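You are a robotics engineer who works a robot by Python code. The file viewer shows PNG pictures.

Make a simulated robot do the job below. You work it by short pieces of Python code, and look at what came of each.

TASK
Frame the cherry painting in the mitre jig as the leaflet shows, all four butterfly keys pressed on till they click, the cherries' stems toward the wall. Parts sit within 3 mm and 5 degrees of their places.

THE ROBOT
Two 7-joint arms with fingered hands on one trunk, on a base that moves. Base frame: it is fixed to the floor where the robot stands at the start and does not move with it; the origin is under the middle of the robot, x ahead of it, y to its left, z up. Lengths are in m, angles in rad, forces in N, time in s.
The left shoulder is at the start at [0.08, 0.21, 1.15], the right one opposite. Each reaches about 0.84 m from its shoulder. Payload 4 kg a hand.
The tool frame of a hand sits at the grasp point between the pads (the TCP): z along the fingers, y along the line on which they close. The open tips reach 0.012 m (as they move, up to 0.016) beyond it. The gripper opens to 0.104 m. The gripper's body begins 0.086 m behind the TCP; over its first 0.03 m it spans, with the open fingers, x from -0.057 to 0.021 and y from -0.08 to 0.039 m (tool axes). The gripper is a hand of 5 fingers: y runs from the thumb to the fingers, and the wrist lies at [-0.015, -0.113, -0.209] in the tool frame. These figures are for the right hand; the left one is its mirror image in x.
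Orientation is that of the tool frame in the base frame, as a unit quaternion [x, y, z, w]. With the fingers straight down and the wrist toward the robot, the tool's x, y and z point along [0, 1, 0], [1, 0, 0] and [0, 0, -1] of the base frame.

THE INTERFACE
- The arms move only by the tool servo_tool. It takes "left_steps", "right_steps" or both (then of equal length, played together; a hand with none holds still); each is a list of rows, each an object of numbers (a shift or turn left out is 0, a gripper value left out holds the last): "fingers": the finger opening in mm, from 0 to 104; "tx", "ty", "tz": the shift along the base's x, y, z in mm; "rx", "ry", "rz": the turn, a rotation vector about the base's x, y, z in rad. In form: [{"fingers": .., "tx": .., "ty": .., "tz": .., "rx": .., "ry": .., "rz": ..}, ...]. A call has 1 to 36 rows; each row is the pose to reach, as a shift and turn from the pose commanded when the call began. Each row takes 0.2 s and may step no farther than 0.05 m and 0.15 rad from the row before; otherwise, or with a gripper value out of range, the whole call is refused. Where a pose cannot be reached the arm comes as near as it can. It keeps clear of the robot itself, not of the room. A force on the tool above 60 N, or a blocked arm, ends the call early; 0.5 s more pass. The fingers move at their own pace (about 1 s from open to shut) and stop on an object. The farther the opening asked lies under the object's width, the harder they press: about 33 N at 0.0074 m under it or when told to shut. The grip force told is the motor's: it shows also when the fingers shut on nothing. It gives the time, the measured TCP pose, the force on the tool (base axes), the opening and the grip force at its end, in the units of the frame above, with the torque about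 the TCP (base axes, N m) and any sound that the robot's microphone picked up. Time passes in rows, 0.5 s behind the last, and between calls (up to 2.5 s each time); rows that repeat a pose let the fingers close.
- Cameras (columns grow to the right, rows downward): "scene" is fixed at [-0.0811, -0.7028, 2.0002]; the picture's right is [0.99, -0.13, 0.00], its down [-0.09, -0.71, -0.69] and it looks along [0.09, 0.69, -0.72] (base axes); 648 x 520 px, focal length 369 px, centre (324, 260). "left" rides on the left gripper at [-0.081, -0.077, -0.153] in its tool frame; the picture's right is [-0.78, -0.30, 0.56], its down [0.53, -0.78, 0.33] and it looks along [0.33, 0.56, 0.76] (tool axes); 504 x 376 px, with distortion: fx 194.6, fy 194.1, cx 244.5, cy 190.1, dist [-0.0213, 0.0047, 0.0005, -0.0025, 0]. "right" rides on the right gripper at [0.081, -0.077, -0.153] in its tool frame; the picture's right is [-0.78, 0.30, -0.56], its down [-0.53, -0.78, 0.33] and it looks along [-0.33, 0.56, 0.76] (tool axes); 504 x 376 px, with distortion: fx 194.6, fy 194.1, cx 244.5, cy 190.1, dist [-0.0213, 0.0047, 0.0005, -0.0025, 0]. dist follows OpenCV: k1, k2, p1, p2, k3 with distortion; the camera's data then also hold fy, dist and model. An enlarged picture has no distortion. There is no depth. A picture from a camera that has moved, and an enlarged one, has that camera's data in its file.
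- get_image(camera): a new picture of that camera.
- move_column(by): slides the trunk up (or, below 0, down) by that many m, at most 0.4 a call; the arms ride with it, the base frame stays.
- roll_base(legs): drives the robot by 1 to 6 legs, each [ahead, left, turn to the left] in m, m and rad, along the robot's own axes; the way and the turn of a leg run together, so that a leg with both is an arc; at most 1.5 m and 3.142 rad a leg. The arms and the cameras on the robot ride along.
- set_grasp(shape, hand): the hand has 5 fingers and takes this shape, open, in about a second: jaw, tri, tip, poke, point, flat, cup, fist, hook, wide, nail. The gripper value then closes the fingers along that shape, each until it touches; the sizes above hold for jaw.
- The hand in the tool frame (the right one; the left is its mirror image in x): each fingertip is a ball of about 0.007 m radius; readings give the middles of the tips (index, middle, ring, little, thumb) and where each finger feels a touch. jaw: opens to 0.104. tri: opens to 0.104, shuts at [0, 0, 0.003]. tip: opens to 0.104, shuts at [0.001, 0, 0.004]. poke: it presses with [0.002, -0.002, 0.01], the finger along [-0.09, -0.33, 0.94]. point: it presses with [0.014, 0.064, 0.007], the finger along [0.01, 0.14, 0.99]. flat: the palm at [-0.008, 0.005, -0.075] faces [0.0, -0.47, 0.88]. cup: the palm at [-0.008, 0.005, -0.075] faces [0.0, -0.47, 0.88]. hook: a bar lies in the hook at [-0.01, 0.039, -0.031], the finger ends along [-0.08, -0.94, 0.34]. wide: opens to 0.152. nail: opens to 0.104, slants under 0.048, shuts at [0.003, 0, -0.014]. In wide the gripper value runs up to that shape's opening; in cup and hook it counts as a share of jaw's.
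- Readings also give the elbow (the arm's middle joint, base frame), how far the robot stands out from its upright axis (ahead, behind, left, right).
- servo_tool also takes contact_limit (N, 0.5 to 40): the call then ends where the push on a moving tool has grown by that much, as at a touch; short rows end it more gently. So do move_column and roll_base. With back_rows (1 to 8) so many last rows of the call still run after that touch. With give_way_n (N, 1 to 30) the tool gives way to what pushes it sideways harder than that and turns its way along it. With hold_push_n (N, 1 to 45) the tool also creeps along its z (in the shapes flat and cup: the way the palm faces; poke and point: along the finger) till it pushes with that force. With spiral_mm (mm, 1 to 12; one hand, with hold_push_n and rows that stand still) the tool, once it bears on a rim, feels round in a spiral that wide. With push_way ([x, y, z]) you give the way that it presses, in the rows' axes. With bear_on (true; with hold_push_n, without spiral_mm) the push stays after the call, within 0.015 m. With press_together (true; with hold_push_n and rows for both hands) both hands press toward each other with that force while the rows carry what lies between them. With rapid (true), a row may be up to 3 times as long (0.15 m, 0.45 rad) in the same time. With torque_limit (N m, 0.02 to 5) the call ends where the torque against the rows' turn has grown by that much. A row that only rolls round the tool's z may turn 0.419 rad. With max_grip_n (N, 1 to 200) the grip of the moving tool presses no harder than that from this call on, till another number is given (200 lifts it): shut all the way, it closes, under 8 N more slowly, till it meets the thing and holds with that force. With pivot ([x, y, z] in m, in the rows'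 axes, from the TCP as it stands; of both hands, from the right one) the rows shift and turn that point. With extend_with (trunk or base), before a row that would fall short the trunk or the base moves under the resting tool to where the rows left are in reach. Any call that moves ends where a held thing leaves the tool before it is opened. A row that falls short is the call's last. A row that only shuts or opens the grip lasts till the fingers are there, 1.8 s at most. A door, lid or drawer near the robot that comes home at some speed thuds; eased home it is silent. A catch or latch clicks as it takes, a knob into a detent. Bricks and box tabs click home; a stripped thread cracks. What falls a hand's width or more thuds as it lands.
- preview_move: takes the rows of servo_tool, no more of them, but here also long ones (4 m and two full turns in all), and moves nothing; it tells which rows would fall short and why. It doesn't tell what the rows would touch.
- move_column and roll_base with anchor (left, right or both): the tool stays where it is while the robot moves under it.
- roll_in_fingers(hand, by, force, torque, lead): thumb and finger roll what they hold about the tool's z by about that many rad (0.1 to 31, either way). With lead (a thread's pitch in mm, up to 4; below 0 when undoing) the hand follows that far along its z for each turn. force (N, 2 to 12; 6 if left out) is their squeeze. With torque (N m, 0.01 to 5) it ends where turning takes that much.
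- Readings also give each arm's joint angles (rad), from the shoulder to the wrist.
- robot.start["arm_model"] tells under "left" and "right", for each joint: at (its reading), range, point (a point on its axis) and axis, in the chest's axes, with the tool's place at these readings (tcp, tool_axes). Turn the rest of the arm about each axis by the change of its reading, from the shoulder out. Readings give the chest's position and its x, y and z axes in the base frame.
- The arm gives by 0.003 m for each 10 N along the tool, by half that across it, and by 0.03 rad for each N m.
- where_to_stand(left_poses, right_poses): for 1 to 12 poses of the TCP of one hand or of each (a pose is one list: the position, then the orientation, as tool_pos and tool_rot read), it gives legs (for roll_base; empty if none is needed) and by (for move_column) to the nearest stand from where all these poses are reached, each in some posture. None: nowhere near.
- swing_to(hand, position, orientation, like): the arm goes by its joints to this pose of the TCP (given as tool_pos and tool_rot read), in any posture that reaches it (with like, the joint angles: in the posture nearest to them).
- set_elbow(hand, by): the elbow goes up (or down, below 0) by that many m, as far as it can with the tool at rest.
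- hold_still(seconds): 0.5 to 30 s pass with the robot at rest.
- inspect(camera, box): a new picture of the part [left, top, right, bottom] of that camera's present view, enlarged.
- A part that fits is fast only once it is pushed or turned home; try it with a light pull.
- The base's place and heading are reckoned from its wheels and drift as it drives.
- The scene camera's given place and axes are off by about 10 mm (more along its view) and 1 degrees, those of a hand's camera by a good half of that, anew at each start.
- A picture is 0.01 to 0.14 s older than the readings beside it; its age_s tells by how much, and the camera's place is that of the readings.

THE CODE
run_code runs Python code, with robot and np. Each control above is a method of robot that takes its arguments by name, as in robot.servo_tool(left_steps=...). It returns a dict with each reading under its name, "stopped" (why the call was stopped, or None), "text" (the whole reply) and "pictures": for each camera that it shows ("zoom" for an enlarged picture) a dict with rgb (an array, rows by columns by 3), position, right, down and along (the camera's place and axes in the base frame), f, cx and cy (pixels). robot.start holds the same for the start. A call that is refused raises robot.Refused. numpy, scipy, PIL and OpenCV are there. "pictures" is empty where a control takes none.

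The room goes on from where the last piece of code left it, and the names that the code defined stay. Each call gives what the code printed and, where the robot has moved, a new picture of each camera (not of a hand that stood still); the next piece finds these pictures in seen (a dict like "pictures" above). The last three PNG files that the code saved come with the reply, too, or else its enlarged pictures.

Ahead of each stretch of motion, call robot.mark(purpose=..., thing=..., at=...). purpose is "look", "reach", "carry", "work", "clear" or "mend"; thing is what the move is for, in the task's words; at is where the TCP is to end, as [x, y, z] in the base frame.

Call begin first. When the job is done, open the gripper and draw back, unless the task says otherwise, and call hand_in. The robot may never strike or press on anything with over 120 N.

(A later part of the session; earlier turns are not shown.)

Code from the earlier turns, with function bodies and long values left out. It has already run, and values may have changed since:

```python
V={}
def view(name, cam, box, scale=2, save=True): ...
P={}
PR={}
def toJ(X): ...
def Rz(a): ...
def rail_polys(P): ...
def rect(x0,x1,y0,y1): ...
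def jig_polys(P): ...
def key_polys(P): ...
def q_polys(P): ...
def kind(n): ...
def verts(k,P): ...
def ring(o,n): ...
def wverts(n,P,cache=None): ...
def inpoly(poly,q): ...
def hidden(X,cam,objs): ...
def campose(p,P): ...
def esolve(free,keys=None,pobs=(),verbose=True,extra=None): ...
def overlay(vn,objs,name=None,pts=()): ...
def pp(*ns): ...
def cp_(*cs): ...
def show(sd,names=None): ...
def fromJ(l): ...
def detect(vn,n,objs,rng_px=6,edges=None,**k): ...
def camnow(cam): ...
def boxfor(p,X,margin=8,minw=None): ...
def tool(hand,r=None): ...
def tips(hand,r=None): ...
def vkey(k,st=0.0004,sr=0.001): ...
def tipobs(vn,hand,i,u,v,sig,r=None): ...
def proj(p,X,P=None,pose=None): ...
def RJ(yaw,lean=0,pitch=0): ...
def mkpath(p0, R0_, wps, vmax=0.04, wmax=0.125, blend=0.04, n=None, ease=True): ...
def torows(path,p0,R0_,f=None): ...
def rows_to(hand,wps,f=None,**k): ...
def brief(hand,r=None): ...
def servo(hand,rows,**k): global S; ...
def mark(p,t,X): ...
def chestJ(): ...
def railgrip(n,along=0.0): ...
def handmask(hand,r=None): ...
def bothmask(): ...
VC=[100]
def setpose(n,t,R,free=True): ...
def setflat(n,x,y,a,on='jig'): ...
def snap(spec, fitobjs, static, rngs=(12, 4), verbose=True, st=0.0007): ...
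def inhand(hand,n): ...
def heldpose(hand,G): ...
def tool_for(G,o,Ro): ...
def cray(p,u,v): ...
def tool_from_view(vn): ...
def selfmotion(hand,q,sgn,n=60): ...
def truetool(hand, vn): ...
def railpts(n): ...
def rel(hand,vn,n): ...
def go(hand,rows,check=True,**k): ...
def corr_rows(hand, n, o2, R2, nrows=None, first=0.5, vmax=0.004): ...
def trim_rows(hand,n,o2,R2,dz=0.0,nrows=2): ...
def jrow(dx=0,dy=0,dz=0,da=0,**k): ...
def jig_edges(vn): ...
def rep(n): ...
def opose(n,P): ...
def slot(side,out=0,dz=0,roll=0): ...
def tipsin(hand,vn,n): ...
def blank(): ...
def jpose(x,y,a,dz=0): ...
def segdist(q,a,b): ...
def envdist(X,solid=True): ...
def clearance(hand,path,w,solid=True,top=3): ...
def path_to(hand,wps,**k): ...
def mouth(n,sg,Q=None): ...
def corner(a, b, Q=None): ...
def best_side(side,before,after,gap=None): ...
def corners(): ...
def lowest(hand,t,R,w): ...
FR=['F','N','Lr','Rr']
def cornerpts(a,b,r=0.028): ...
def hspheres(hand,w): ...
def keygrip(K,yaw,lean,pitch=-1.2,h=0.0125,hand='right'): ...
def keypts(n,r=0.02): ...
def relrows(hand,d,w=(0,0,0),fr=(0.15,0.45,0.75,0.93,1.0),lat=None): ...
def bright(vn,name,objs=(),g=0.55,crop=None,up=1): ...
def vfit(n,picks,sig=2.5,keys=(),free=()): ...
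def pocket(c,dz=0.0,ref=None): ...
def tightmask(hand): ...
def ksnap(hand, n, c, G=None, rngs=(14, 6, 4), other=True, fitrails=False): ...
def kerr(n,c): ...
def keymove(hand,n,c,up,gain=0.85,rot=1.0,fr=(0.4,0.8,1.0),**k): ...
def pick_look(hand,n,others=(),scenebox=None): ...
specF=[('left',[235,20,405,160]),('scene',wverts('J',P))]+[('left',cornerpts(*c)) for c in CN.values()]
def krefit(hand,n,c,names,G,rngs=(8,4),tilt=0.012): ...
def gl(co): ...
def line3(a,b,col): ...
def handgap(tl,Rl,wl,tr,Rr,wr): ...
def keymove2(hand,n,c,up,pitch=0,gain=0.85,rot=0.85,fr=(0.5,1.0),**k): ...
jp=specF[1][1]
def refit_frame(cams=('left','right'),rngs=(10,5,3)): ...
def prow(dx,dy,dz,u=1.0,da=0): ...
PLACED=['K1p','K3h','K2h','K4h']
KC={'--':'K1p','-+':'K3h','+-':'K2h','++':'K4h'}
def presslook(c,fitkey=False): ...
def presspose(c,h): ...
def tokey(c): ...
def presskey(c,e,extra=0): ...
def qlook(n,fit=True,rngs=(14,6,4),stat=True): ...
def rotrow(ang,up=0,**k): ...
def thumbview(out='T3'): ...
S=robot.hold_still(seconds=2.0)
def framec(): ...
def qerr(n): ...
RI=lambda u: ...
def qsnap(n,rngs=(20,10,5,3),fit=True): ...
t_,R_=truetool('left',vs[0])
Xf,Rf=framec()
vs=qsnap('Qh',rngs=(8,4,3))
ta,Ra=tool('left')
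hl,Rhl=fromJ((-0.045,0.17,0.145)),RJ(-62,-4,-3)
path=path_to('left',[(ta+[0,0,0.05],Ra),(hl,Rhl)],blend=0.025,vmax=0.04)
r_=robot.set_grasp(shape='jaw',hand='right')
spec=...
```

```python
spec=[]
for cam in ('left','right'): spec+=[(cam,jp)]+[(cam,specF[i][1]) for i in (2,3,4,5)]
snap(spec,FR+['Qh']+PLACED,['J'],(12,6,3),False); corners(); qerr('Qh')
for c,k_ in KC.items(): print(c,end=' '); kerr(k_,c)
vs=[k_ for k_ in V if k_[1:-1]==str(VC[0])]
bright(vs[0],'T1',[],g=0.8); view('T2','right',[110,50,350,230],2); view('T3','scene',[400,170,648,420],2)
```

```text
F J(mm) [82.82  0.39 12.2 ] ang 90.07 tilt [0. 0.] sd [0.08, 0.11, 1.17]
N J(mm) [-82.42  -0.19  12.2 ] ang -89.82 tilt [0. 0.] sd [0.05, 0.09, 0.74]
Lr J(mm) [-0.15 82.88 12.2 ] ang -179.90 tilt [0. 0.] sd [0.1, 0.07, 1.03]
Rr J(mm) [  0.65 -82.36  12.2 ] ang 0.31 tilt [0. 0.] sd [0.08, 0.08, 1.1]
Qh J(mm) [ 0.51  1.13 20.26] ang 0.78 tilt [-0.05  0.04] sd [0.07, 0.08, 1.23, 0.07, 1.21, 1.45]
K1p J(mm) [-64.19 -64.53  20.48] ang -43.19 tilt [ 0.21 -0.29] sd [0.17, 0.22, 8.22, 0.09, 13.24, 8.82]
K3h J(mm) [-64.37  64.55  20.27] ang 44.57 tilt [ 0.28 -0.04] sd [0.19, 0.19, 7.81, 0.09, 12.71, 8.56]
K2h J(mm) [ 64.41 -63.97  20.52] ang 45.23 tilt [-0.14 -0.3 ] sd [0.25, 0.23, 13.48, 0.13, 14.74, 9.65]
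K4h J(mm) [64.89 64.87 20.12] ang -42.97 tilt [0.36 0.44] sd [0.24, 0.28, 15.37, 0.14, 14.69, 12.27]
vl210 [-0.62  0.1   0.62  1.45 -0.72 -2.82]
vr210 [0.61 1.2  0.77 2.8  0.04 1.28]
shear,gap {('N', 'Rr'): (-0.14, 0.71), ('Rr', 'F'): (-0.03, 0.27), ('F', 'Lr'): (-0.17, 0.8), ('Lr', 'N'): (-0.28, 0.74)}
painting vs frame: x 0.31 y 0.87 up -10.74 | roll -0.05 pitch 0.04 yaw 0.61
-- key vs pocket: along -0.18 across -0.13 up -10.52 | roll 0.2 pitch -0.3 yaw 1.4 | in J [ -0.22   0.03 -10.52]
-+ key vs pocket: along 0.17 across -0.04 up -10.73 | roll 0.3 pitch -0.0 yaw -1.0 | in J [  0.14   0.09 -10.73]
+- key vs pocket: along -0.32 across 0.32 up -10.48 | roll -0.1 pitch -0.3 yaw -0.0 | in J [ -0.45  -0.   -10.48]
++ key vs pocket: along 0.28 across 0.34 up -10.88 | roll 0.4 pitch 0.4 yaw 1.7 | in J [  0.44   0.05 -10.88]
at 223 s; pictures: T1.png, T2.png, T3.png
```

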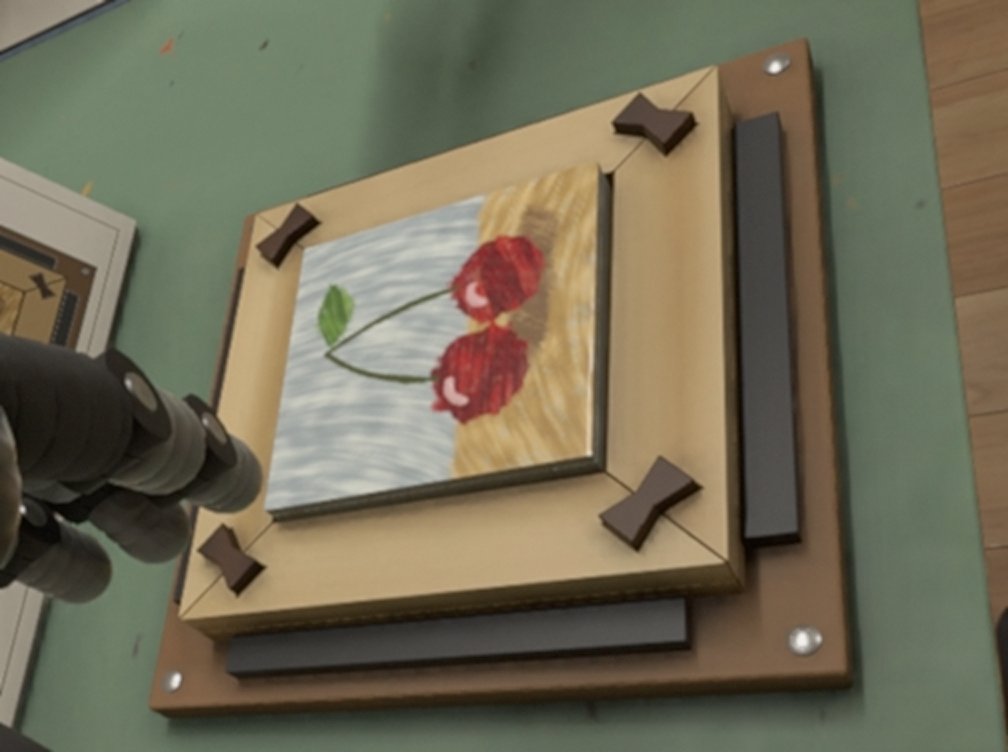

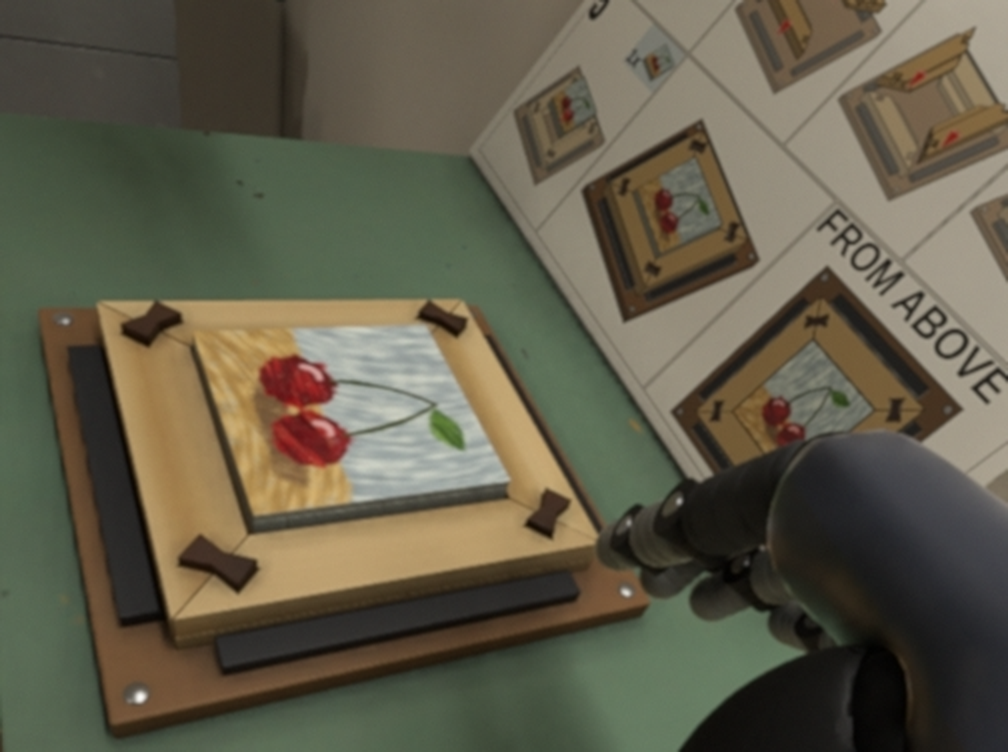

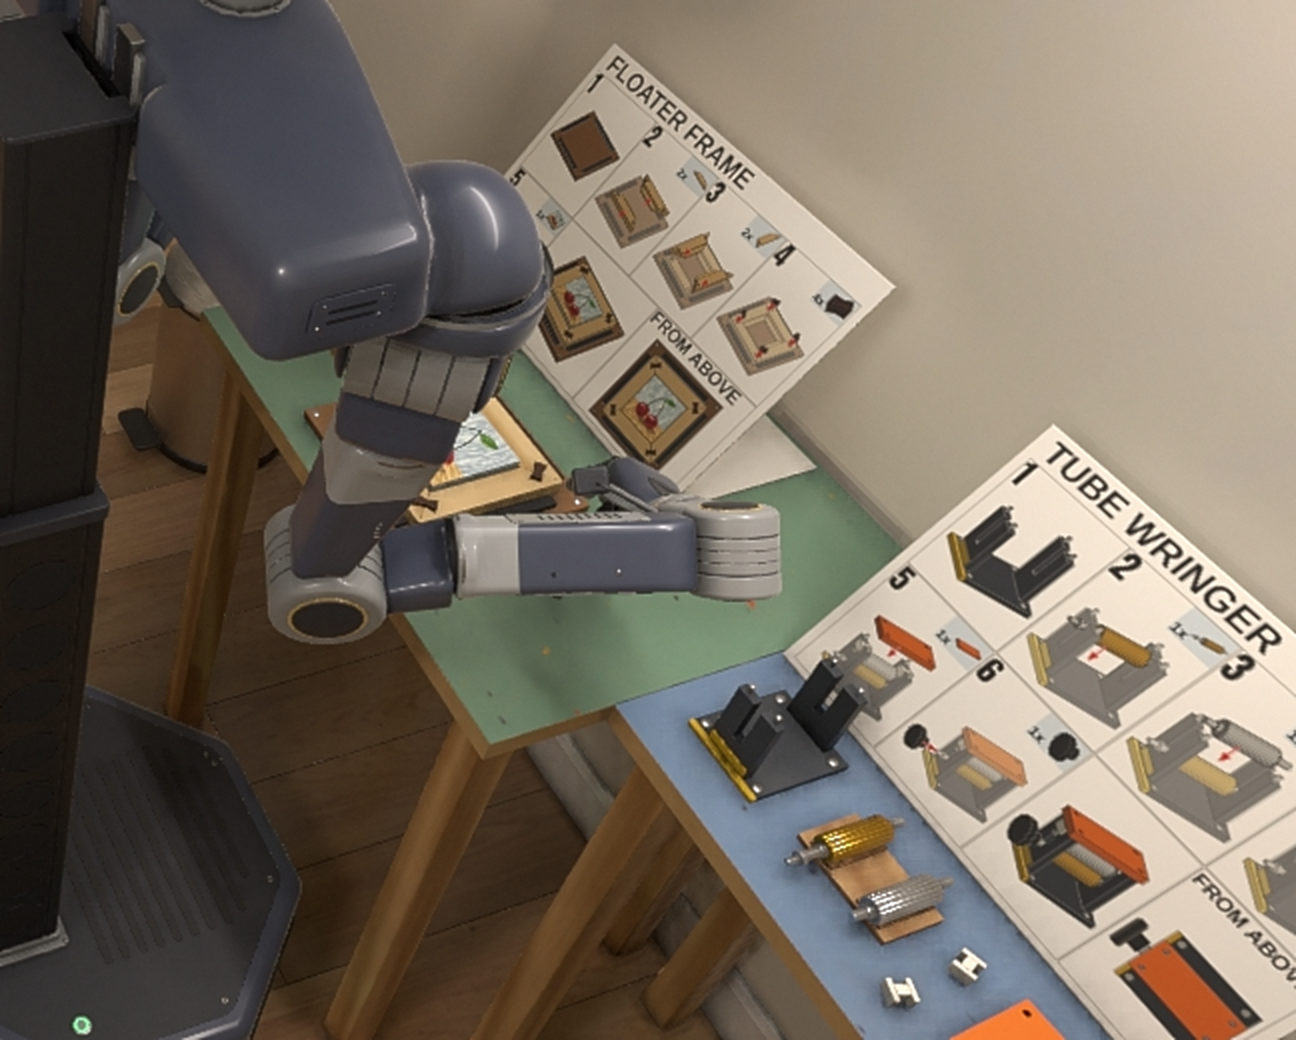

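Request:
hand_in()

```text
Handed in.
```

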